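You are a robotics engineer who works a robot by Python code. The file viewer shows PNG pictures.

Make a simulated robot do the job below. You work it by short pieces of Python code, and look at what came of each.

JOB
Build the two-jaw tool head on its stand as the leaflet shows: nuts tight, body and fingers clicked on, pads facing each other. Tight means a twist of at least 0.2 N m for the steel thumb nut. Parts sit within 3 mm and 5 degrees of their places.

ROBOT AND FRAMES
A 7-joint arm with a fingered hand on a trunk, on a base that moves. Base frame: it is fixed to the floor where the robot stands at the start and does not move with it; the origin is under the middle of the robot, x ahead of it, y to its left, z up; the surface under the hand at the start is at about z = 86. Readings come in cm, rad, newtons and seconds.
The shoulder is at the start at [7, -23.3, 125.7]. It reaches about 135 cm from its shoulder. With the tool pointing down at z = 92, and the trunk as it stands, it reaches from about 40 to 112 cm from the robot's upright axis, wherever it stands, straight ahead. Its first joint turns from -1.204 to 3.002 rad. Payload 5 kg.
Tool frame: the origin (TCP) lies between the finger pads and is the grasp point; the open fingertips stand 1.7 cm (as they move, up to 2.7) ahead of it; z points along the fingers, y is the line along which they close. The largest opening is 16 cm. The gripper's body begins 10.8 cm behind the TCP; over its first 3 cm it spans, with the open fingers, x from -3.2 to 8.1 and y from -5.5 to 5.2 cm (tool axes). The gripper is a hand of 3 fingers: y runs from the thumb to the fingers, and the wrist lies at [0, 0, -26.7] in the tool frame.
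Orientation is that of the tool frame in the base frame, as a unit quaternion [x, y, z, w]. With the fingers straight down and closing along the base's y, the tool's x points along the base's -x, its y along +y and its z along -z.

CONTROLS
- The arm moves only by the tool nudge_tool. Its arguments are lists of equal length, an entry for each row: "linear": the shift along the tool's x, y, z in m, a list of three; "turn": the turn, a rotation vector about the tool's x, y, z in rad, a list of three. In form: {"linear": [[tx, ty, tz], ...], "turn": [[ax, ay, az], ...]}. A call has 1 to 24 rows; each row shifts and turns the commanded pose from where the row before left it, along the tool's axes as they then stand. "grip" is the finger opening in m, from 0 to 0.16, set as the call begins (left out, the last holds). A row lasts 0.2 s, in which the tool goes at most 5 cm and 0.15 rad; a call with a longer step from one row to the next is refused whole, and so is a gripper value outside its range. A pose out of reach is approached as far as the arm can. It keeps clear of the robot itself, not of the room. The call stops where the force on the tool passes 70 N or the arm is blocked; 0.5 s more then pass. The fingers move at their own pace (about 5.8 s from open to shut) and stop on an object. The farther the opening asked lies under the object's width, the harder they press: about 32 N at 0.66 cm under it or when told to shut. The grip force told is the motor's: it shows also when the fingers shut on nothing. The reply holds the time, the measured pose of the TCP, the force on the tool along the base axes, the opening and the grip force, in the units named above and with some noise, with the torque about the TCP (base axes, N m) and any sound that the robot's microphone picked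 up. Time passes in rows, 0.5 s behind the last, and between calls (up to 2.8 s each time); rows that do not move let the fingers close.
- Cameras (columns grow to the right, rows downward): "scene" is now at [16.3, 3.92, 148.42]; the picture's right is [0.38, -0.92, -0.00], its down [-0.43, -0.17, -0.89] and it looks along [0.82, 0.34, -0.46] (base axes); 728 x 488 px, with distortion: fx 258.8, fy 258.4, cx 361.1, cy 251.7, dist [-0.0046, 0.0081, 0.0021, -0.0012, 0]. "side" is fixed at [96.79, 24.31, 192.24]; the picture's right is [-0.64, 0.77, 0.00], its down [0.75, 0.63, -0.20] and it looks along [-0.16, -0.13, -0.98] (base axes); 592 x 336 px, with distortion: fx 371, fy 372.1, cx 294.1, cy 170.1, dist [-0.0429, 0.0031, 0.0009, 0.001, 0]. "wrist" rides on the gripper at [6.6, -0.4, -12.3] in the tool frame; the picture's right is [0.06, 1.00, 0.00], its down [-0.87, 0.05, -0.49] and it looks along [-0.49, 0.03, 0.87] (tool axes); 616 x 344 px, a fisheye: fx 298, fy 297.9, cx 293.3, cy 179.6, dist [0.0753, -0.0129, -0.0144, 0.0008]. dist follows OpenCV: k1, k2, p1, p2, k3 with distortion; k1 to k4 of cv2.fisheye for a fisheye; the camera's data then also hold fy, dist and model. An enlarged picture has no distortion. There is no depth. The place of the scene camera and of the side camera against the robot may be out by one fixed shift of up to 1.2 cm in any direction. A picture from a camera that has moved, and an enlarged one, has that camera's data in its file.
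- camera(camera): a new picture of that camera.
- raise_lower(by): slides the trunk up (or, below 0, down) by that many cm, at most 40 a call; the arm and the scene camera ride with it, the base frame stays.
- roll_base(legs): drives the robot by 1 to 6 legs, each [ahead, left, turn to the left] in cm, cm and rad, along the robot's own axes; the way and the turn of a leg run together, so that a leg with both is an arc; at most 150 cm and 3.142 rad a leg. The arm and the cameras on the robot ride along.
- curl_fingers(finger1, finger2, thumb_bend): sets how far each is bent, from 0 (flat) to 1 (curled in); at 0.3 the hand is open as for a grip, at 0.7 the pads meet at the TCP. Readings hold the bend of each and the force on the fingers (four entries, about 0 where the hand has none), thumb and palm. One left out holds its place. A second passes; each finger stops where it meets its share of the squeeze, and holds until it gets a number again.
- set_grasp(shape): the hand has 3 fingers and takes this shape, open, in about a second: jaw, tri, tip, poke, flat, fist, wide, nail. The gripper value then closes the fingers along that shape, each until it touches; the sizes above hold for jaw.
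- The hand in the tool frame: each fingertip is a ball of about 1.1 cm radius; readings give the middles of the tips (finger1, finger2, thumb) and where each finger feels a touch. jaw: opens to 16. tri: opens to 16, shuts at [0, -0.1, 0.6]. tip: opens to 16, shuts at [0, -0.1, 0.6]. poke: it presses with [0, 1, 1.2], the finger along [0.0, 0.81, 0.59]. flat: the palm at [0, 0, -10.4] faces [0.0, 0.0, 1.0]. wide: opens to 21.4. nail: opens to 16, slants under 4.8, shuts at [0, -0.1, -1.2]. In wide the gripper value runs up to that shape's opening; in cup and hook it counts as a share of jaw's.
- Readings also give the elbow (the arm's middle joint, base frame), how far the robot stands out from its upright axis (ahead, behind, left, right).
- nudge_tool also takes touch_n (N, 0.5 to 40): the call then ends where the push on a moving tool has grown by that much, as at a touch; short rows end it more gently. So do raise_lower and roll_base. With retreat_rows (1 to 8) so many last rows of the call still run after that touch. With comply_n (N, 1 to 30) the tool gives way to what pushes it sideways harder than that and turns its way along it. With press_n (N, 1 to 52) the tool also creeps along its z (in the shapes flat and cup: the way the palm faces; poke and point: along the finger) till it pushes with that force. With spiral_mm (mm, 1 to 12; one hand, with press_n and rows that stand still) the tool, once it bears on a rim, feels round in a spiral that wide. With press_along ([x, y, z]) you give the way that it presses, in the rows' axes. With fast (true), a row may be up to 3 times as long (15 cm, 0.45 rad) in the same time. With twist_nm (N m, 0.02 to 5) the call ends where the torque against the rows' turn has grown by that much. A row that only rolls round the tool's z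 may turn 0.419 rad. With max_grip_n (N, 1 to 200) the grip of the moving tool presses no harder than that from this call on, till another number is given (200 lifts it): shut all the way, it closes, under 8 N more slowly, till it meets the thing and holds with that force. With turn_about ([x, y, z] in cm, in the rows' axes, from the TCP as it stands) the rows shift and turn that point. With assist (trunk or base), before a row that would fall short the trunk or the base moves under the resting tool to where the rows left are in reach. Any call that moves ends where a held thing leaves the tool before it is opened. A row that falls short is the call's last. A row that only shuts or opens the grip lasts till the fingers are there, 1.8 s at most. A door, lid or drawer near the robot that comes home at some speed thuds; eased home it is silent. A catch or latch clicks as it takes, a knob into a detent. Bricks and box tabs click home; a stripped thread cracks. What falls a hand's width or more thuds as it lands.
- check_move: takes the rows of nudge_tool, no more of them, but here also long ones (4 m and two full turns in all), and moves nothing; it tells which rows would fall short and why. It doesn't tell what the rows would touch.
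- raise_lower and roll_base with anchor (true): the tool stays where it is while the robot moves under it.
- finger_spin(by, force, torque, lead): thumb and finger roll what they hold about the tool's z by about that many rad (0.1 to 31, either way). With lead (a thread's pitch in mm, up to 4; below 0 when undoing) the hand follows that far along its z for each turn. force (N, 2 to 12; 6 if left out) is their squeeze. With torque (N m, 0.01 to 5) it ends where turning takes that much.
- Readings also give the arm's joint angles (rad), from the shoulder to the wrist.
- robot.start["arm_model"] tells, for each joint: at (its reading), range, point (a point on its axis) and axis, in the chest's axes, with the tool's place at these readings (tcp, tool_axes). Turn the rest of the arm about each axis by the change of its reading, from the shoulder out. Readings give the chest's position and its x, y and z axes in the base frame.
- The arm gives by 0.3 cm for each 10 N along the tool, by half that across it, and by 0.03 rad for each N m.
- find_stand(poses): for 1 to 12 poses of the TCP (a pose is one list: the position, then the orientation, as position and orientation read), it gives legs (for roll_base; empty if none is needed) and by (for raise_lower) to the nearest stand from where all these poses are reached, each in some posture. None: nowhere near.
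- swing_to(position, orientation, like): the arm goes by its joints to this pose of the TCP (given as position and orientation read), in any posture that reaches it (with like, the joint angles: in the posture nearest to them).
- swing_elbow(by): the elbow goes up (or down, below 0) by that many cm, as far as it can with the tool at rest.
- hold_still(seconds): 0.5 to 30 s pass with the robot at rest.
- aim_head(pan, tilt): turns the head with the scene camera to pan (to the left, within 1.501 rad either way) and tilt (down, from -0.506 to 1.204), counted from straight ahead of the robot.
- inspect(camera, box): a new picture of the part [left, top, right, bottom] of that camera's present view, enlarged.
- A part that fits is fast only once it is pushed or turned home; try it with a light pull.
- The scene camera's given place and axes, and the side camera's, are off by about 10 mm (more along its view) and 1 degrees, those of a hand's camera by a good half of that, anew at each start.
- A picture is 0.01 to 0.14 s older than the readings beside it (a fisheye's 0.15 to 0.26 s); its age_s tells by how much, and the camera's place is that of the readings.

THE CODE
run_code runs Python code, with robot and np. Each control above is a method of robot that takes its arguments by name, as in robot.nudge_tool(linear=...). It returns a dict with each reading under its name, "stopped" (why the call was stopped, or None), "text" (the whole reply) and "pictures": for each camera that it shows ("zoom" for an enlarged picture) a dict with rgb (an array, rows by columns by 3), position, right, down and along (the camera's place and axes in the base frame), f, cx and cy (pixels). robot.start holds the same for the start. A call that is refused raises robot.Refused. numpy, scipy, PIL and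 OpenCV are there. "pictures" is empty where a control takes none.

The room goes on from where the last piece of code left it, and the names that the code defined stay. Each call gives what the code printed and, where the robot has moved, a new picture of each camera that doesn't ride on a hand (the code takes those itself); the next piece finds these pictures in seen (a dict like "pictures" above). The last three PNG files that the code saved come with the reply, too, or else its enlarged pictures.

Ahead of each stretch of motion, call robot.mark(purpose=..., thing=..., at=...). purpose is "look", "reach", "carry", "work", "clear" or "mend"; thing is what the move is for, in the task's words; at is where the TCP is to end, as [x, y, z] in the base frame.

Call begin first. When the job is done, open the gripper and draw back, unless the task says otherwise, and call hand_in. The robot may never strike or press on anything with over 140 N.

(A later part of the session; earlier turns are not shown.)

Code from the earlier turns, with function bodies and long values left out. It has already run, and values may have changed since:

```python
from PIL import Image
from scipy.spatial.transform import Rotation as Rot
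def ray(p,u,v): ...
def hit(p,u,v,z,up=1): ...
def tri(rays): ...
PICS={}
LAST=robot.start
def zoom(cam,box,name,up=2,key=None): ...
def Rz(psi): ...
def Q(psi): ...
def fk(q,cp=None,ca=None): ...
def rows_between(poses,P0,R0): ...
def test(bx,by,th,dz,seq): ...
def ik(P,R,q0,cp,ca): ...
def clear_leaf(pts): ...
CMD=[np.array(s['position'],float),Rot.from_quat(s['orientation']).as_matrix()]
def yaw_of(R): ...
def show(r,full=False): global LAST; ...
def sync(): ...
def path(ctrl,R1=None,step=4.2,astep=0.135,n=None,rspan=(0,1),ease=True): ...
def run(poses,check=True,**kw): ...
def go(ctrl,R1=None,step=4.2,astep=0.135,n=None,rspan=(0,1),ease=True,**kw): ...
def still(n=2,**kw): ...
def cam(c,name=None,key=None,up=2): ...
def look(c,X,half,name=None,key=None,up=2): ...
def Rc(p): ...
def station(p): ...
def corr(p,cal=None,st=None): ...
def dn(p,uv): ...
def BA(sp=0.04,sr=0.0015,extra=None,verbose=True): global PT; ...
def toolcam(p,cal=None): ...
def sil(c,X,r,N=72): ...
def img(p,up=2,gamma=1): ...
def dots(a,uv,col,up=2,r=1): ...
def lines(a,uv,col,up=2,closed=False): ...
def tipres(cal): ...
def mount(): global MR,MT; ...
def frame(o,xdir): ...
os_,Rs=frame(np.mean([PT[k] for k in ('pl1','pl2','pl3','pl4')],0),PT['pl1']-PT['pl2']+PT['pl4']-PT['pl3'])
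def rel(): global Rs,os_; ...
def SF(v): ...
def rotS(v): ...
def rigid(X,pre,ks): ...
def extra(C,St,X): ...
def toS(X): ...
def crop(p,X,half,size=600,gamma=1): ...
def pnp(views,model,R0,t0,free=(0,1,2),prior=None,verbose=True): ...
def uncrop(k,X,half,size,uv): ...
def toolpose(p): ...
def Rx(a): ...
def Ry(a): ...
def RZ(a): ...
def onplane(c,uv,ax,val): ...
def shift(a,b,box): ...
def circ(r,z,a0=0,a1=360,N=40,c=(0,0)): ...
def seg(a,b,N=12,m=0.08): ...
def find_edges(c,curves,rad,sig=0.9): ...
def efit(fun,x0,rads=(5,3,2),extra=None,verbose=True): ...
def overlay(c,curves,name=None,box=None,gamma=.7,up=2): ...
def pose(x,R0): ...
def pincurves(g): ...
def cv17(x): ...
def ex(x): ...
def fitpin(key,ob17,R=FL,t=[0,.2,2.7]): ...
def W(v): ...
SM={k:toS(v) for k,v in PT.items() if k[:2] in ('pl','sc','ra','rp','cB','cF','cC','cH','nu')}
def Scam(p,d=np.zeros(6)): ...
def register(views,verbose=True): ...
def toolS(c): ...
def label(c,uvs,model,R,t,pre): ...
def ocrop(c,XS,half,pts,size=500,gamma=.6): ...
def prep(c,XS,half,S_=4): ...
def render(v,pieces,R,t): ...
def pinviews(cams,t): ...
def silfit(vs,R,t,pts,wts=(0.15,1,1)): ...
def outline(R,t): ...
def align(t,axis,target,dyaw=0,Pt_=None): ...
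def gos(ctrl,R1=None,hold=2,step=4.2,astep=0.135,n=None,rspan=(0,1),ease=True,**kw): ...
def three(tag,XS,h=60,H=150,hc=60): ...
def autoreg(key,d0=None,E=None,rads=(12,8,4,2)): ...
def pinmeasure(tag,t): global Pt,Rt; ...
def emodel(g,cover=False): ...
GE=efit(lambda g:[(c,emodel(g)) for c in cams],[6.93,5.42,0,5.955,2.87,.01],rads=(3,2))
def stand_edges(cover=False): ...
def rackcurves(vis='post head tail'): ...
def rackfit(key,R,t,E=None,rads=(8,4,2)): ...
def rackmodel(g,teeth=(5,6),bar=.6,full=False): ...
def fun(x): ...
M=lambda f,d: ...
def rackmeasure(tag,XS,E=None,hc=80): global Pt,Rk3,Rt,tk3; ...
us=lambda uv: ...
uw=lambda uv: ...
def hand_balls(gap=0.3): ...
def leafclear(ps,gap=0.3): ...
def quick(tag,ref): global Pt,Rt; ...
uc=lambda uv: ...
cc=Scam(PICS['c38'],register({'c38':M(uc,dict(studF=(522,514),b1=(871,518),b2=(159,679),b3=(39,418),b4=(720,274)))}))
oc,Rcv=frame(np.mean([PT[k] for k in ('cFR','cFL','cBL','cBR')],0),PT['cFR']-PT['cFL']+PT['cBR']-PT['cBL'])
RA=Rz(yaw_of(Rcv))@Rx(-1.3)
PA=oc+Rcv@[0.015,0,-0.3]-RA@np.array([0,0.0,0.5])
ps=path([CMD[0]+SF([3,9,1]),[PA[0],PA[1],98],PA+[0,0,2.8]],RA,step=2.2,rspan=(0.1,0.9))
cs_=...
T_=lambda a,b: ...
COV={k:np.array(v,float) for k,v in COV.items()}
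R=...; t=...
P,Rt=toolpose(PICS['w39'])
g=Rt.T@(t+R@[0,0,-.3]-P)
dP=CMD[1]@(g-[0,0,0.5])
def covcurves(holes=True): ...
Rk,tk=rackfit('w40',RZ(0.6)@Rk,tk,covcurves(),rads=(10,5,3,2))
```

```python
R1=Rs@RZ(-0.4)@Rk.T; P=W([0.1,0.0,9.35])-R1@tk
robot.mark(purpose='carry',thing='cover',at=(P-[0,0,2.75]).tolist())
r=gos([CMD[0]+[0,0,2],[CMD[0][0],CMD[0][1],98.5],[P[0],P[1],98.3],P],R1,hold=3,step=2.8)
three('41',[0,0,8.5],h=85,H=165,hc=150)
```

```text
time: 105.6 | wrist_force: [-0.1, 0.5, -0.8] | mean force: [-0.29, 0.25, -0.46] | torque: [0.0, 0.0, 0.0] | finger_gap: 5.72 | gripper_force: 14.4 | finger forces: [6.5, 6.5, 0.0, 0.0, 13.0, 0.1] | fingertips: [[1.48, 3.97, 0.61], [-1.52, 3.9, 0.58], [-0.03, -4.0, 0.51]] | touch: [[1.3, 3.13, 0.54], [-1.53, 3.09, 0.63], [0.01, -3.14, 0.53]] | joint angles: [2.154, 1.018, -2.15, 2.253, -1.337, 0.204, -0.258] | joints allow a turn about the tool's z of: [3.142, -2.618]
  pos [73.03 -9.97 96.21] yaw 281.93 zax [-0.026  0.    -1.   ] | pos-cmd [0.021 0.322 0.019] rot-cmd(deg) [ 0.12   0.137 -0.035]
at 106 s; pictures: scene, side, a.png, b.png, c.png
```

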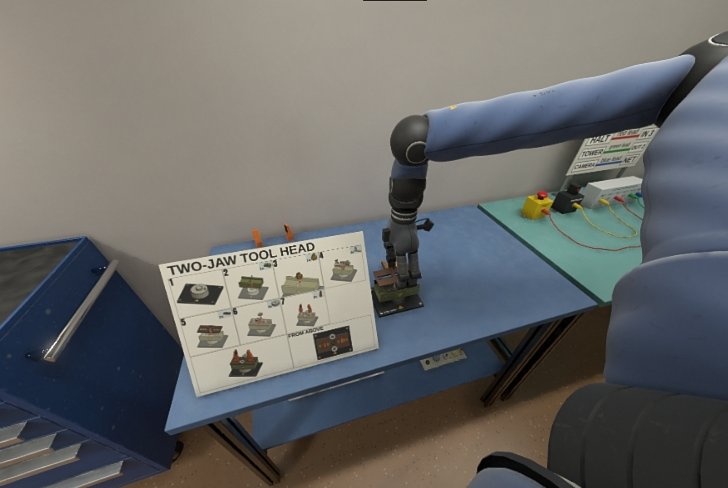

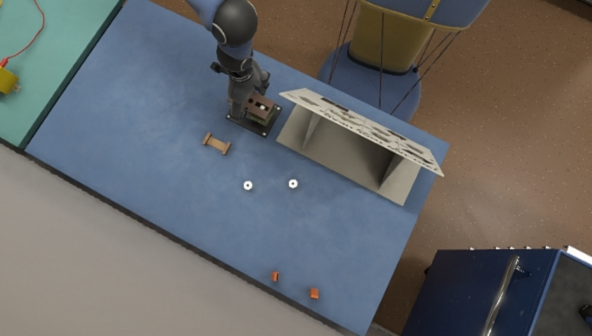

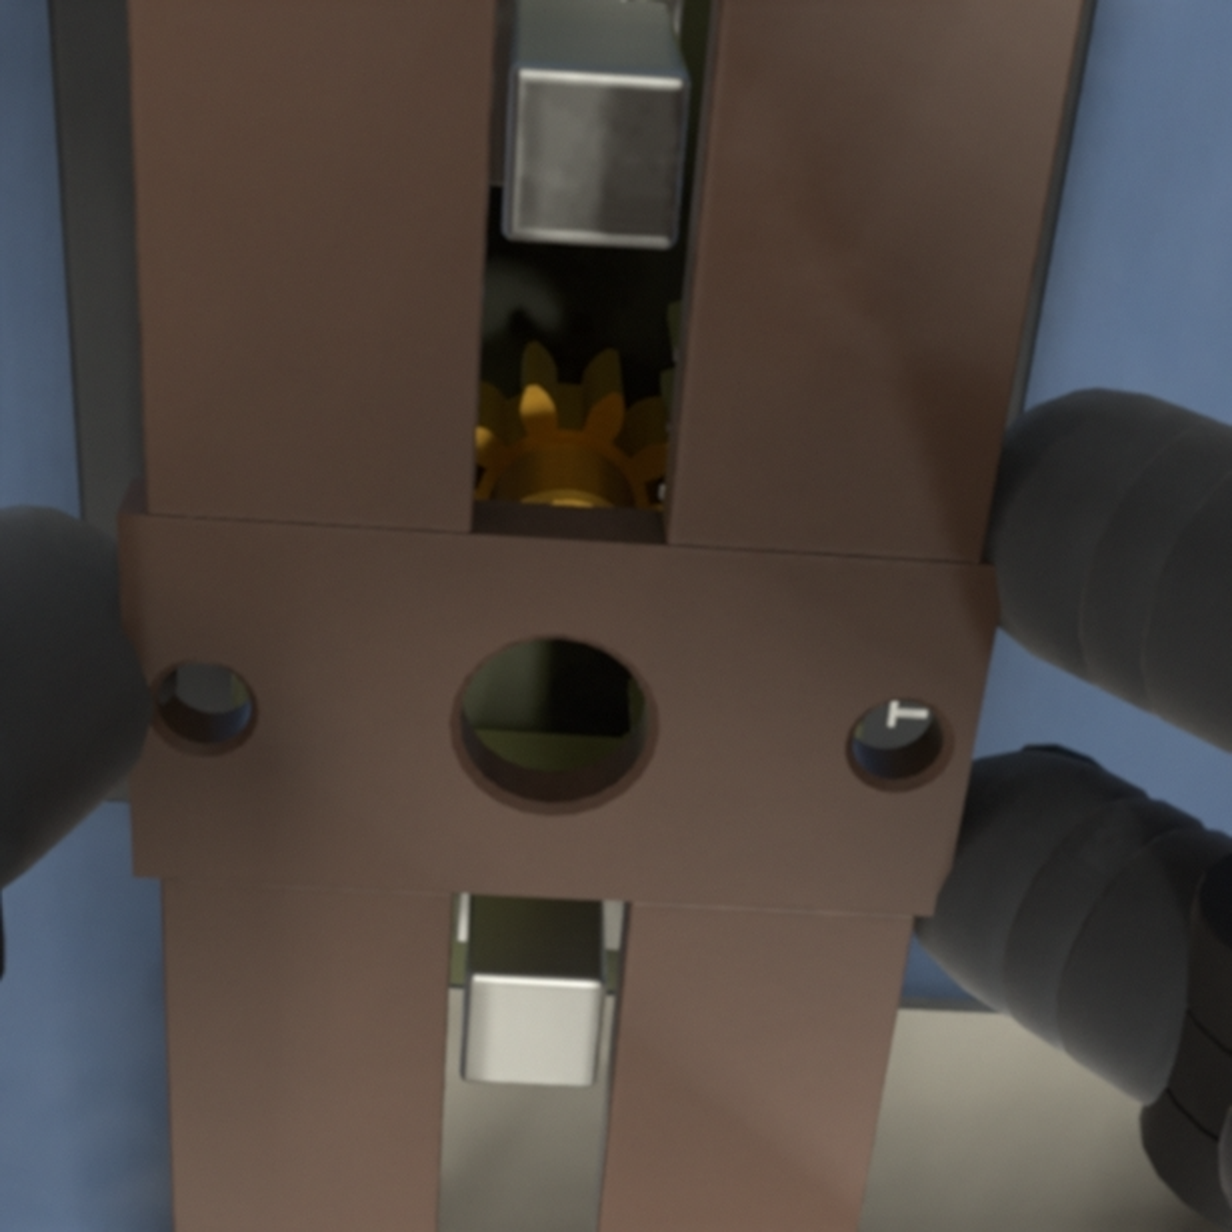

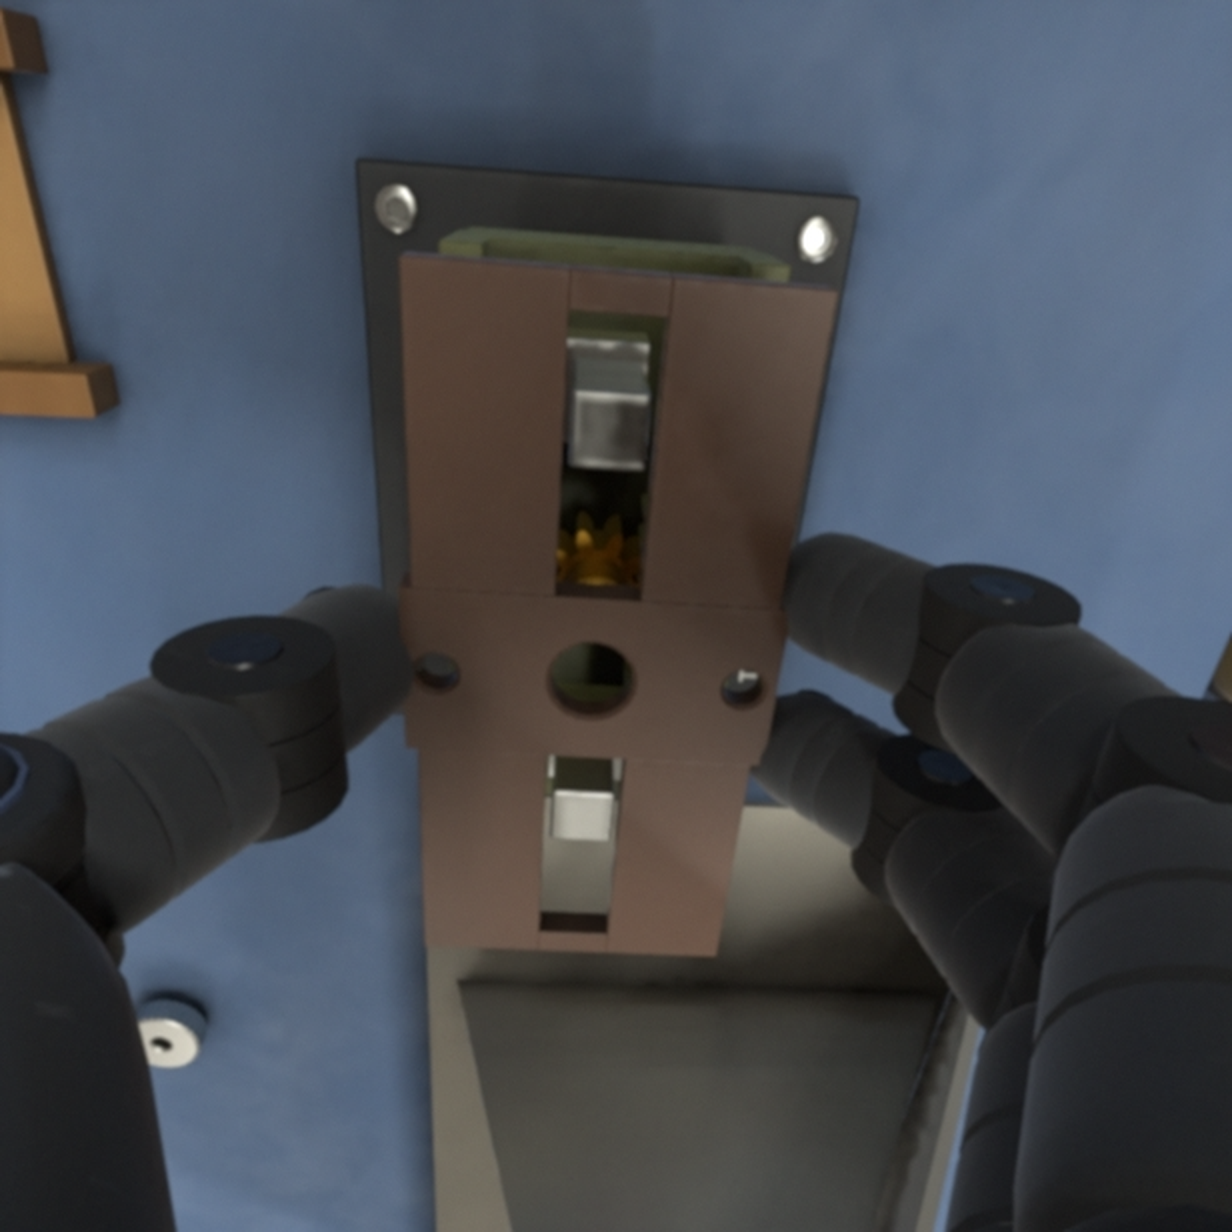

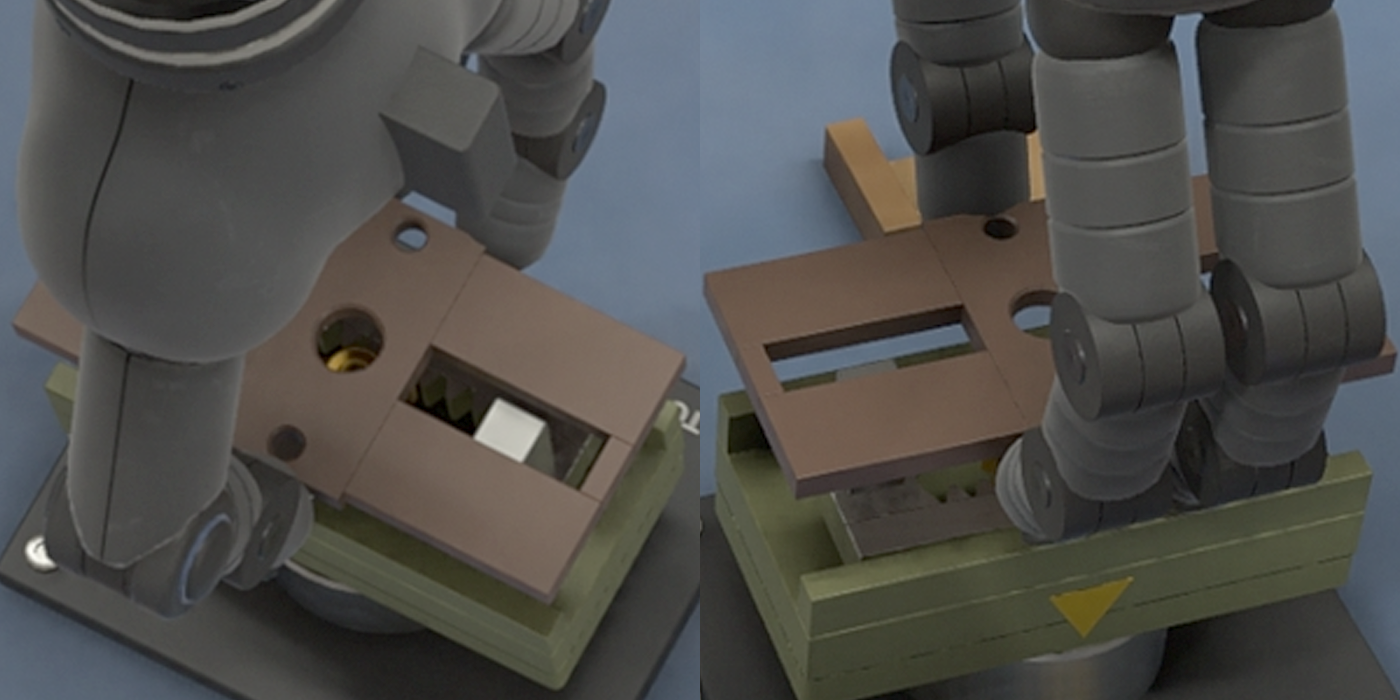

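```python
X=W([0,0,8.5]); us=lambda uv:uncrop('s41',X,150,700,uv); uc=lambda uv:uncrop('c41',X,150,700,uv)
SM['postR']=np.array([3.70,0.03,8.40]);SM['postL']=np.array([-3.73,0.085,8.38])
dw=register({'w41b':dict(pl4=(356,161),pl1=(859,200),sc4=(397,208),sc1=(817,239),b4=(439,241),b1=(790,266),nut2=(161,1045)),'w41':dict(postR=(596,158),postL=(533,1030))})
ds=register({'s41':M(us,dict(b4=(45,385),b3=(548,640),b2=(678,407),postL=(508,430)))}); dc=register({'c41':M(uc,dict(b2=(112,602),b1=(672,474),b3=(19,397)))})
cw,cwb,cs_,cc=Scam(PICS['w41'],dw),Scam(PICS['w41b'],dw),Scam(PICS['s41'],ds),Scam(PICS['c41'],dc); Pt,Rt=toolS(cw)
V=[(cwb,dict(cBR=(400,257),cFR=(836,291),cFL=(716,956),cBL=(426,946))),(cw,dict(cC=(554,723),cHF=(900,745),cHB=(204,708))),
(cs_,M(us,dict(cFL=(684,353),cBL=(550,596),cBR=(12,324),cC=(349,339),cHF=(409,236),cHB=(286,442)))),(cc,M(uc,dict(cBL=(5,272),cFL=(98,478),cFR=(696,350),cHB=(300,228))))]
pnp(V[:2],COV,np.eye(3),[0,0,9.3]);pnp(V[2:],COV,np.eye(3),[0,0,9.3]);R,t=pnp(V,COV,np.eye(3),[0,0,9.3])
print(hit(cw,596,158,8.4,2),hit(cw,533,1030,8.38,2),Pt,toS(CMD[0]))
def covreg(key,d0=None): return autoreg(key,d0,E=[seg([GE[0],-GE[1],GE[2]],[GE[0],GE[1],GE[2]],40),seg([GE[0],-GE[1],GE[2]],[0,-GE[1],GE[2]],40),seg([GE[0],GE[1],GE[2]],[-1,GE[1],GE[2]],40)])
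P_,R_=toolS(Scam(PICS['w41b'],covreg('w41b'))); print(P_); HR,Ht=R_.T@R,R_.T@(t-P_)
```

```text
reg ['w41b', 'w41'] [-0.087 -0.02  -0.1  ] [-0.005 -0.122  0.004] rms 0.29
   reg ['s41'] [-0.005  0.004 -0.023] [-0.017  0.024  0.064] rms 0.83
   reg ['c41'] [-0.043 -0.043  0.031] [-0.023  0.018  0.015] rms 0.31
   rms 0.43 sd [0.009 0.005 0.017 0.005 0.003 0.002] t [-0.185  0.098  9.324] rot [-0.274  0.342 -0.404]
   rms 0.55 sd [0.01  0.01  0.018 0.006 0.003 0.002] t [-0.15   0.115  9.41 ] rot [-0.168  0.417 -0.267]
   rms 0.69 sd [0.005 0.004 0.01  0.003 0.002 0.001] t [-0.155  0.102  9.38 ] rot [-0.312  0.317 -0.384]
[3.706 0.028 8.4  ] [-3.737  0.082  8.38 ] [-0.141  0.072  9.472] [ 0.133 -0.036  9.471]
[-0.123  0.061  9.527]
at 106 s; pictures: none, as the robot has not moved
```

```python
P,R1=align(t,R[:,2],t+[0.14,-0.055,0],dyaw=0.0); z0=CMD[0][2]; zr=LAST['position'][2]
r=run([(P+[0,0,-d],R1) for d in (0.1,0.25,0.42,0.6,0.82,1.05,1.05,1.05,1.05)],touch_n=2)
if r['stopped']: CMD[0][2]=z0+r['position'][2]-zr; still(2)
def covquick(tag,z):
    global Pt,Rt
    look('wrist',W([0,0,5]),165,None,'w%sb'%tag);look('wrist',W([0,0,z]),85,None,'w'+tag);look('side',W([0,0,6]),49,None,'s'+tag)
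    Pt,Rt=toolS(Scam(PICS['w%sb'%tag],covreg('w%sb'%tag))); R=Rt@HR;t=Pt+Rt@Ht; print('vision',Pt,'cmd',toS(CMD[0]),'cover',t,np.degrees(Rot.from_matrix(R).as_rotvec()))
    rackfit('w%sb'%tag,Rk,tk,covcurves(),rads=(6,3,2))
    Image.fromarray(np.hstack([PICS['w'+tag]['rgb'],crop(PICS['s'+tag],W([0,0,z]),130,616,.7)])).save('a.png'); return R,t
rackfit('w41b',Rk,tk,covcurves(),rads=(6,3,2))
R,t=covquick('42',8)
```

```text
time: 107.6 | wrist_force: [-0.9, 0.8, 0.0] | mean force: [-0.19, -0.12, -0.3] | torque: [-0.03, 0.01, 0.03] | finger_gap: 5.72 | gripper_force: 14.5 | finger forces: [6.5, 6.4, 0.0, 0.1, 13.2, 0.0] | fingertips: [[1.48, 3.97, 0.61], [-1.52, 3.9, 0.58], [-0.03, -4.0, 0.51]] | touch: [[1.43, 3.11, 0.64], [-1.54, 3.08, 0.55], [0.03, -3.08, 0.45]] | joint angles: [2.152, 1.018, -2.171, 2.257, -1.319, 0.18, -0.26] | joints allow a turn about the tool's z of: [3.142, -2.618]
  pos [ 72.89 -10.22  95.36] yaw 281.93 zax [-0.018 -0.001 -1.   ] | pos-cmd [-0.094  0.22   0.219] rot-cmd(deg) [ 0.329  0.095 -0.033]
   efit med 0.28 inl 149/168
w41b [ 0.037 -0.042  0.104] [-0.39   0.608  0.006]
vision [0.098 0.054 8.682] cmd [ 0.273 -0.091  8.42 ] cover [0.066 0.096 8.535] [ 0.073  0.234 -0.346]
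   efit med 0.15 inl 139/168
w42b [ 0.004 -0.042  0.113] [-0.222  0.369 -0.039]
at 108 s; pictures: scene, side, a.png
```

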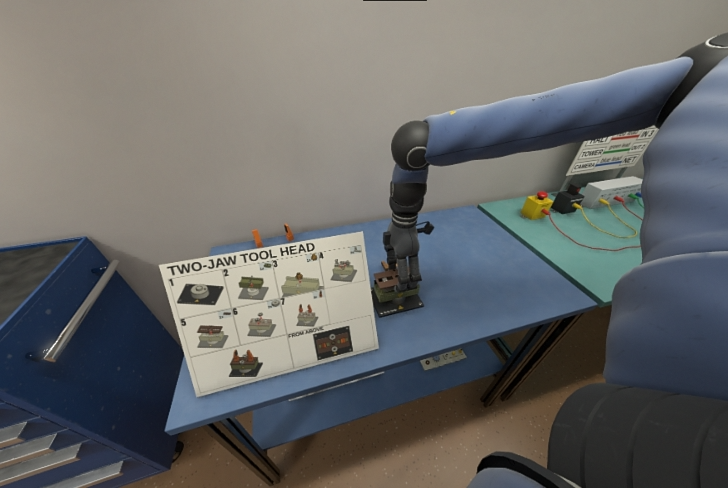

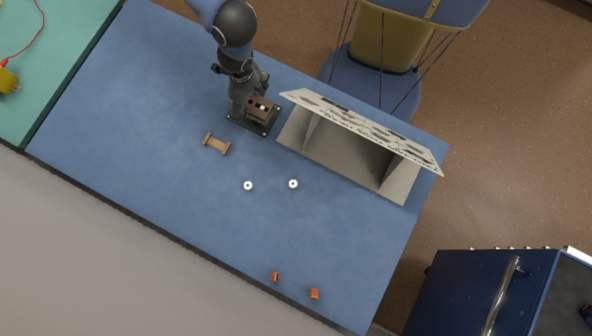

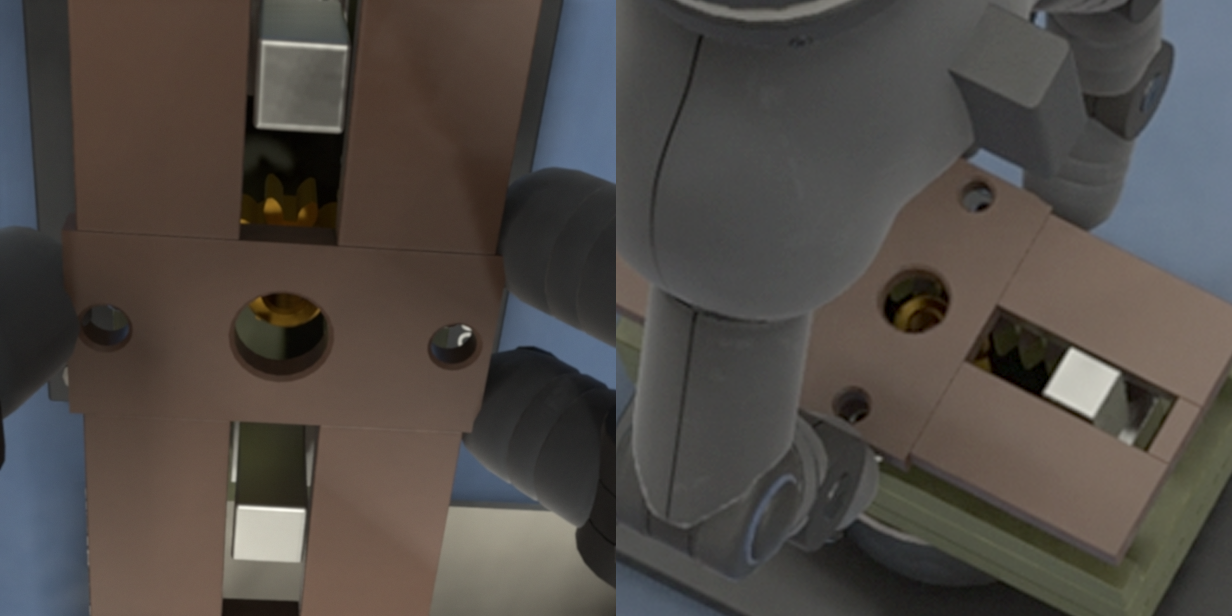

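```python
P,R1=align(t,R[:,2],t+[-0.06,-0.09,0],dyaw=0.3); z0=CMD[0][2]; zr=LAST['position'][2]
r=run([(P+[0,0,-d],R1) for d in (0.08,0.2,0.32,0.44,0.58,0.75,0.92,1.1,1.35,1.6,1.8,1.95,1.95,1.95)],touch_n=2.5)
if r['stopped']: CMD[0][2]=z0+r['position'][2]-zr; still(2)
R,t=covquick('43',7)
```

```text
time: 110.6 | wrist_force: [0.4, 0.7, 1.4] | mean force: [0.91, 0.79, 0.93] | torque: [-0.02, 0.02, 0.0] | finger_gap: 5.66 | gripper_force: 13.8 | finger forces: [6.4, 6.4, 0.0, 0.0, 14.2, 0.0] | fingertips: [[1.48, 3.97, 0.61], [-1.52, 3.9, 0.58], [-0.03, -4.0, 0.51]] | touch: [[1.41, 3.1, 0.57], [-1.48, 3.09, 0.53], [-0.04, -3.11, 0.47]] | joint angles: [2.117, 1.012, -2.176, 2.257, -1.307, 0.147, -0.255] | joints allow a turn about the tool's z of: [3.142, -2.618]
  pos [ 72.81 -10.32  93.36] yaw 281.93 zax [-0.019 -0.01  -1.   ] | pos-cmd [-0.074  0.08   0.169] rot-cmd(deg) [ 0.001  0.093 -0.329]
vision [ 0.059 -0.128  6.737] cmd [ 0.212 -0.181  6.471] cover [ 0.029 -0.086  6.59 ] [-0.047 -0.264 -0.328]
   efit med 0.33 inl 148/168
w43b [ 0.077 -0.078  0.072] [-0.176  1.08   0.021]
at 111 s; pictures: scene, side, a.png
```

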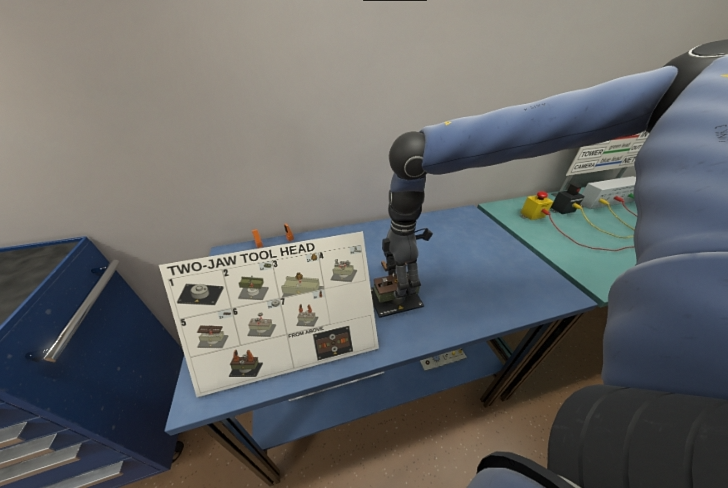

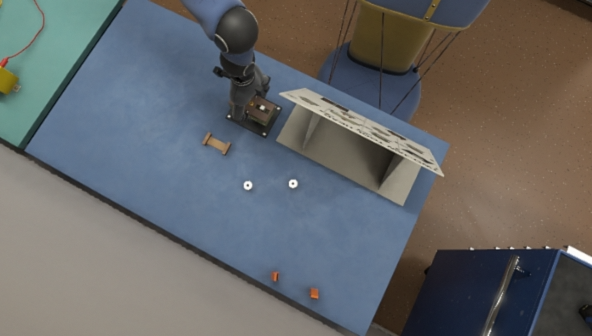

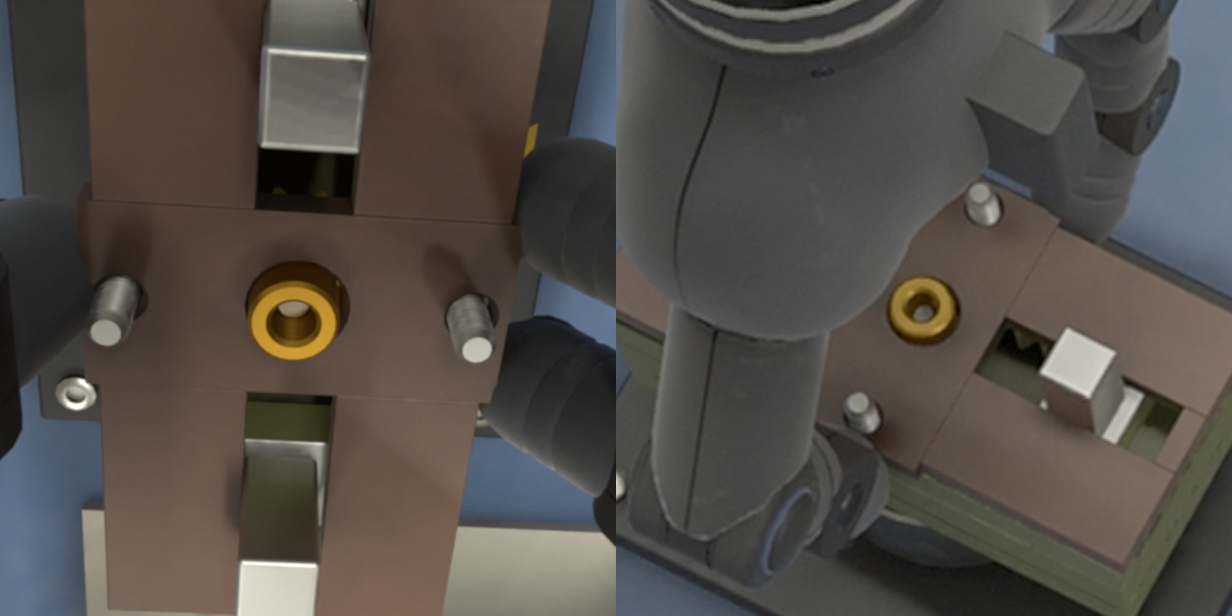

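```python
robot.mark(purpose='clear',thing='cover',at=(CMD[0]+[0,0,4.2]).tolist())
r=run([(CMD[0]+[0,0,d],CMD[1]) for d in (0,0,0,0,0.6,1.8,3.2,4.2,4.2,4.2)],grip=0.072)
look('wrist',W([0,0,6]),115,'a.png','w44');look('scene',W([0,0,6]),60,None,'c44');look('wrist',PT['nut2'],50,None,'w44nut2')
N1=np.array([PT['nut1'][0],PT['nut1'][1],87.3]); RA=Rz(345)@Rx(-2); PA=N1-RA@np.array([0,0.3,0.58])
robot.mark(purpose='reach',thing='first thumb nut',at=PA.tolist())
r=gos([[86,-6,99],[PA[0],PA[1],95],PA+[0,0,2.6]],RA,hold=3,step=3.2,rspan=(0.1,0.9),grip=0.032)
look('wrist',N1,50,'b.png','w45');look('side',W([0,0,6]),49,None,'s45');look('scene',W([0,0,6]),60,None,'c45')
Image.fromarray(np.hstack([crop(PICS['c45'],W([0,0,6.5]),150,600,.7),crop(PICS['s45'],W([0,0,6.5]),150,600,.7),crop(PICS['w44nut2'],PT['nut2'],100,600,.6)])).save('c.png')
```

```text
time: 113.6 | wrist_force: [0.3, 1.0, 0.4] | mean force: [0.09, -0.03, 0.07] | torque: [-0.01, -0.03, 0.03] | finger_gap: 7.11 | gripper_force: 0.1 | finger forces: [0.1, 0.0, 0.0, 0.0, 0.1, 0.1] | fingertips: [[1.48, 4.67, 0.63], [-1.48, 4.59, 0.57], [0.04, -4.86, 0.59]] | joint angles: [2.187, 1.014, -2.159, 2.262, -1.349, 0.222, -0.253] | joints allow a turn about the tool's z of: [3.142, -2.618]
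  pos [ 72.75 -10.26  97.51] yaw 281.77 zax [-0.019 -0.01  -1.   ] | pos-cmd [-0.134  0.14   0.119] rot-cmd(deg) [-0.001  0.093 -0.49 ]
time: 116.7 | wrist_force: [-0.5, 0.4, 0.0] | mean force: [0.14, -0.23, -0.03] | torque: [0.02, 0.02, 0.02] | finger_gap: 3.13 | gripper_force: 0.0 | finger forces: [0.0, 0.1, 0.0, 0.0, 0.0, 0.1] | fingertips: [[1.56, 2.6, 0.75], [-1.51, 2.59, 0.56], [0.01, -2.84, 0.56]] | joint angles: [1.998, 0.634, -2.227, 1.731, -1.169, 0.272, -1.487] | joints allow a turn about the tool's z of: [4.538, -1.571]
  pos [91.21  3.78 90.51] yaw 344.60 zax [-0.007 -0.033 -0.999] | pos-cmd [-0.085  0.222  0.041] rot-cmd(deg) [ 0.014 -0.157 -0.399]
at 117 s; pictures: scene, side, a.png, b.png, c.png
```

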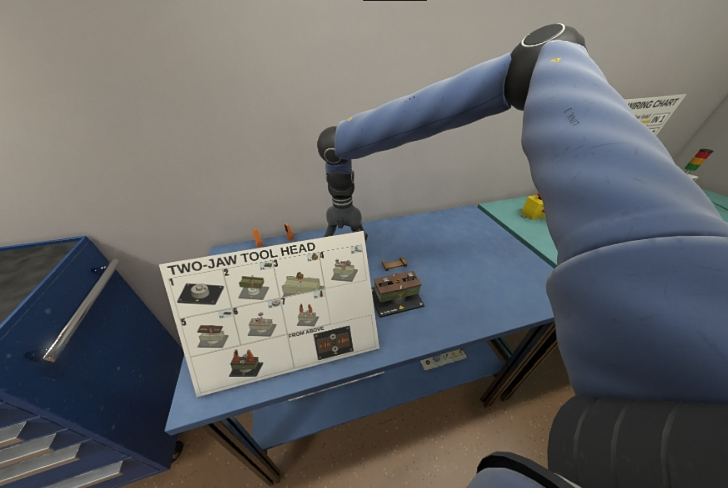

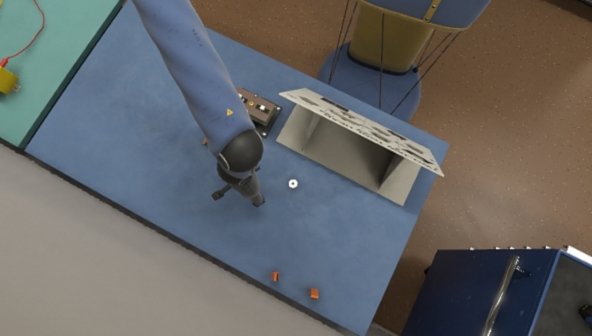

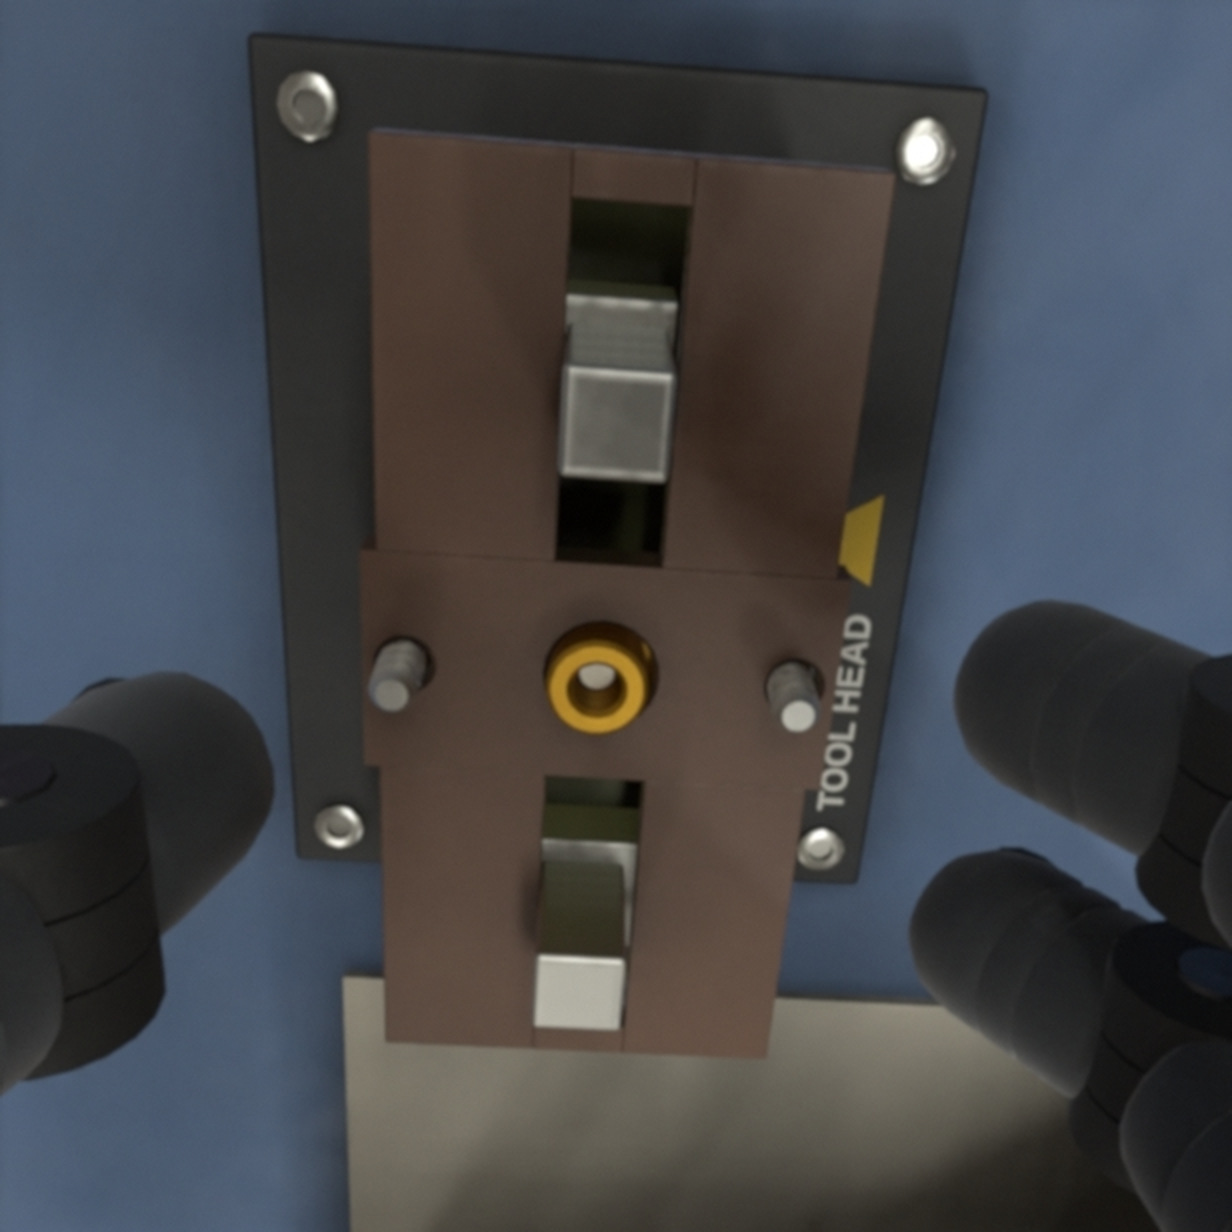

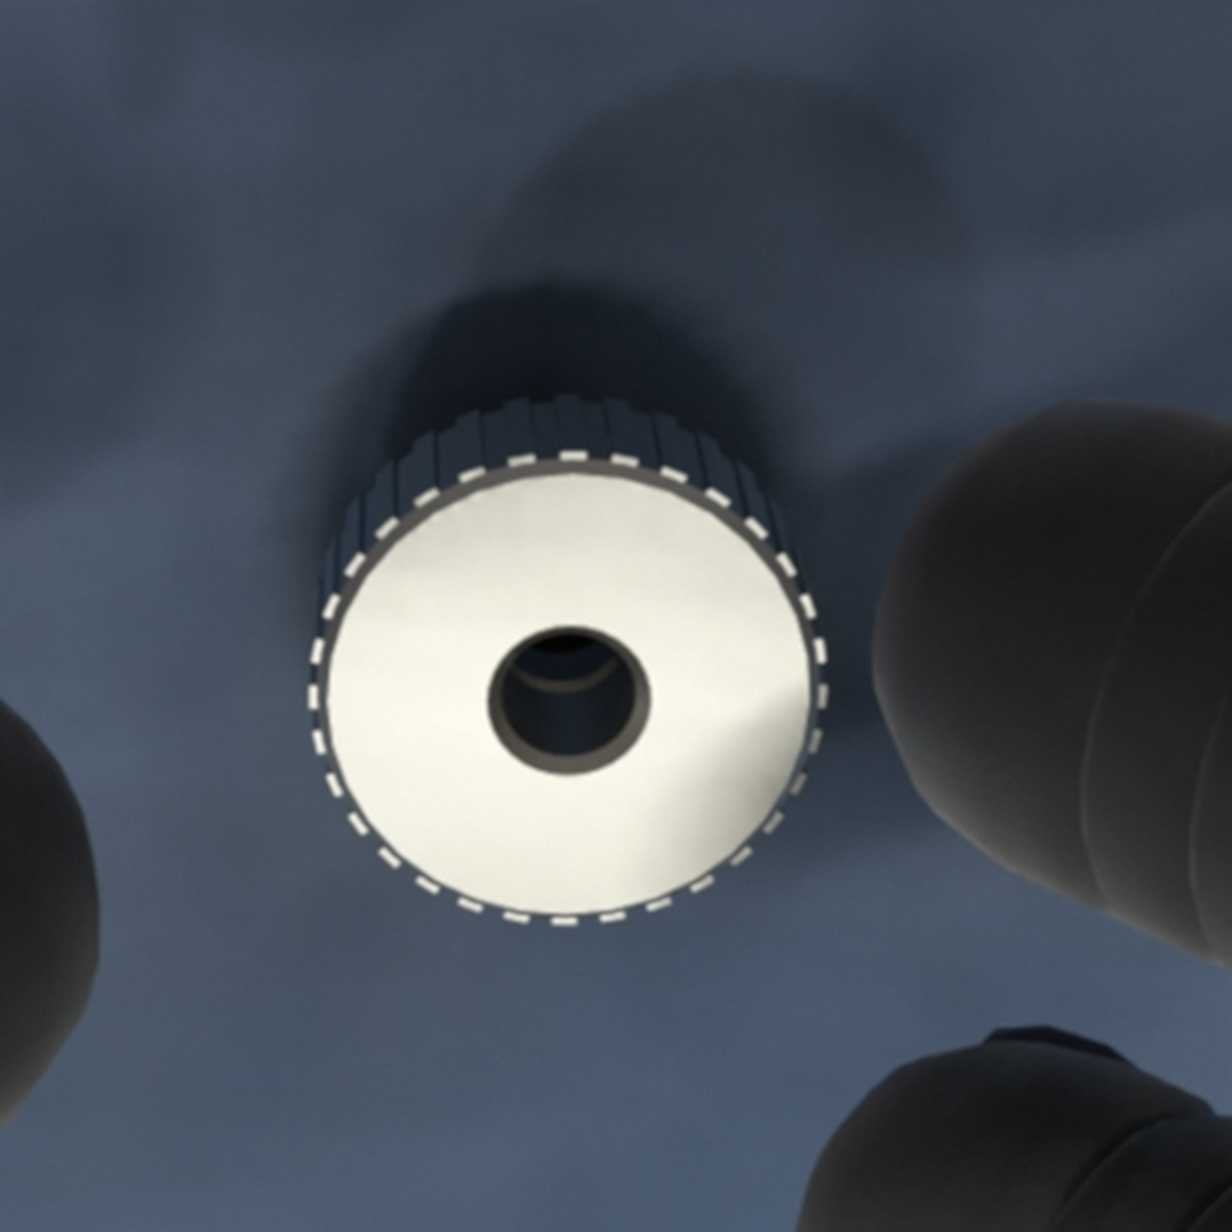

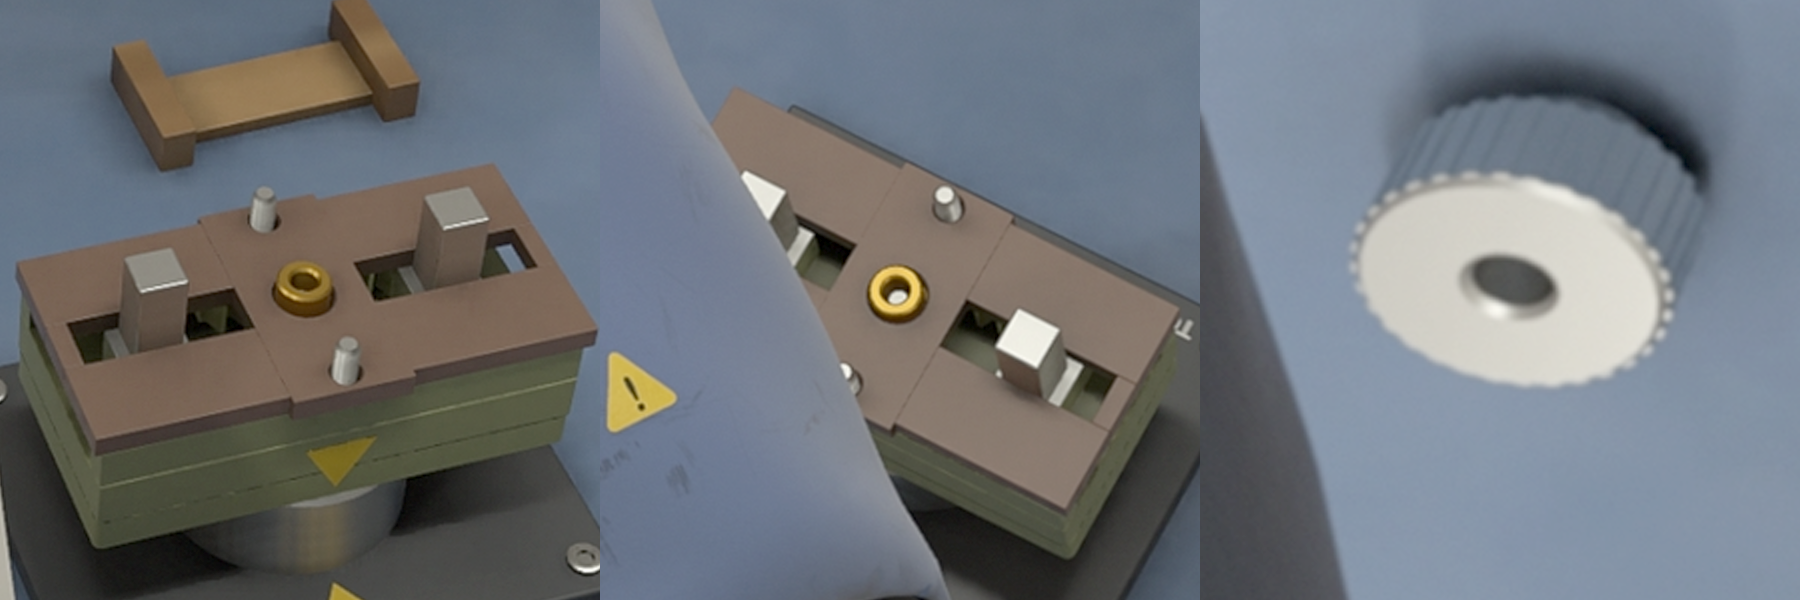

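```python
Image.fromarray(img(PICS['w45'],2,0.8)).save('a.png')
Image.fromarray(img(PICS['w44'],2,0.7)).save('b.png')
p=cam('wrist','c.png','w45full')
```

```text
at 117 s; pictures: a.png, b.png, c.png
```

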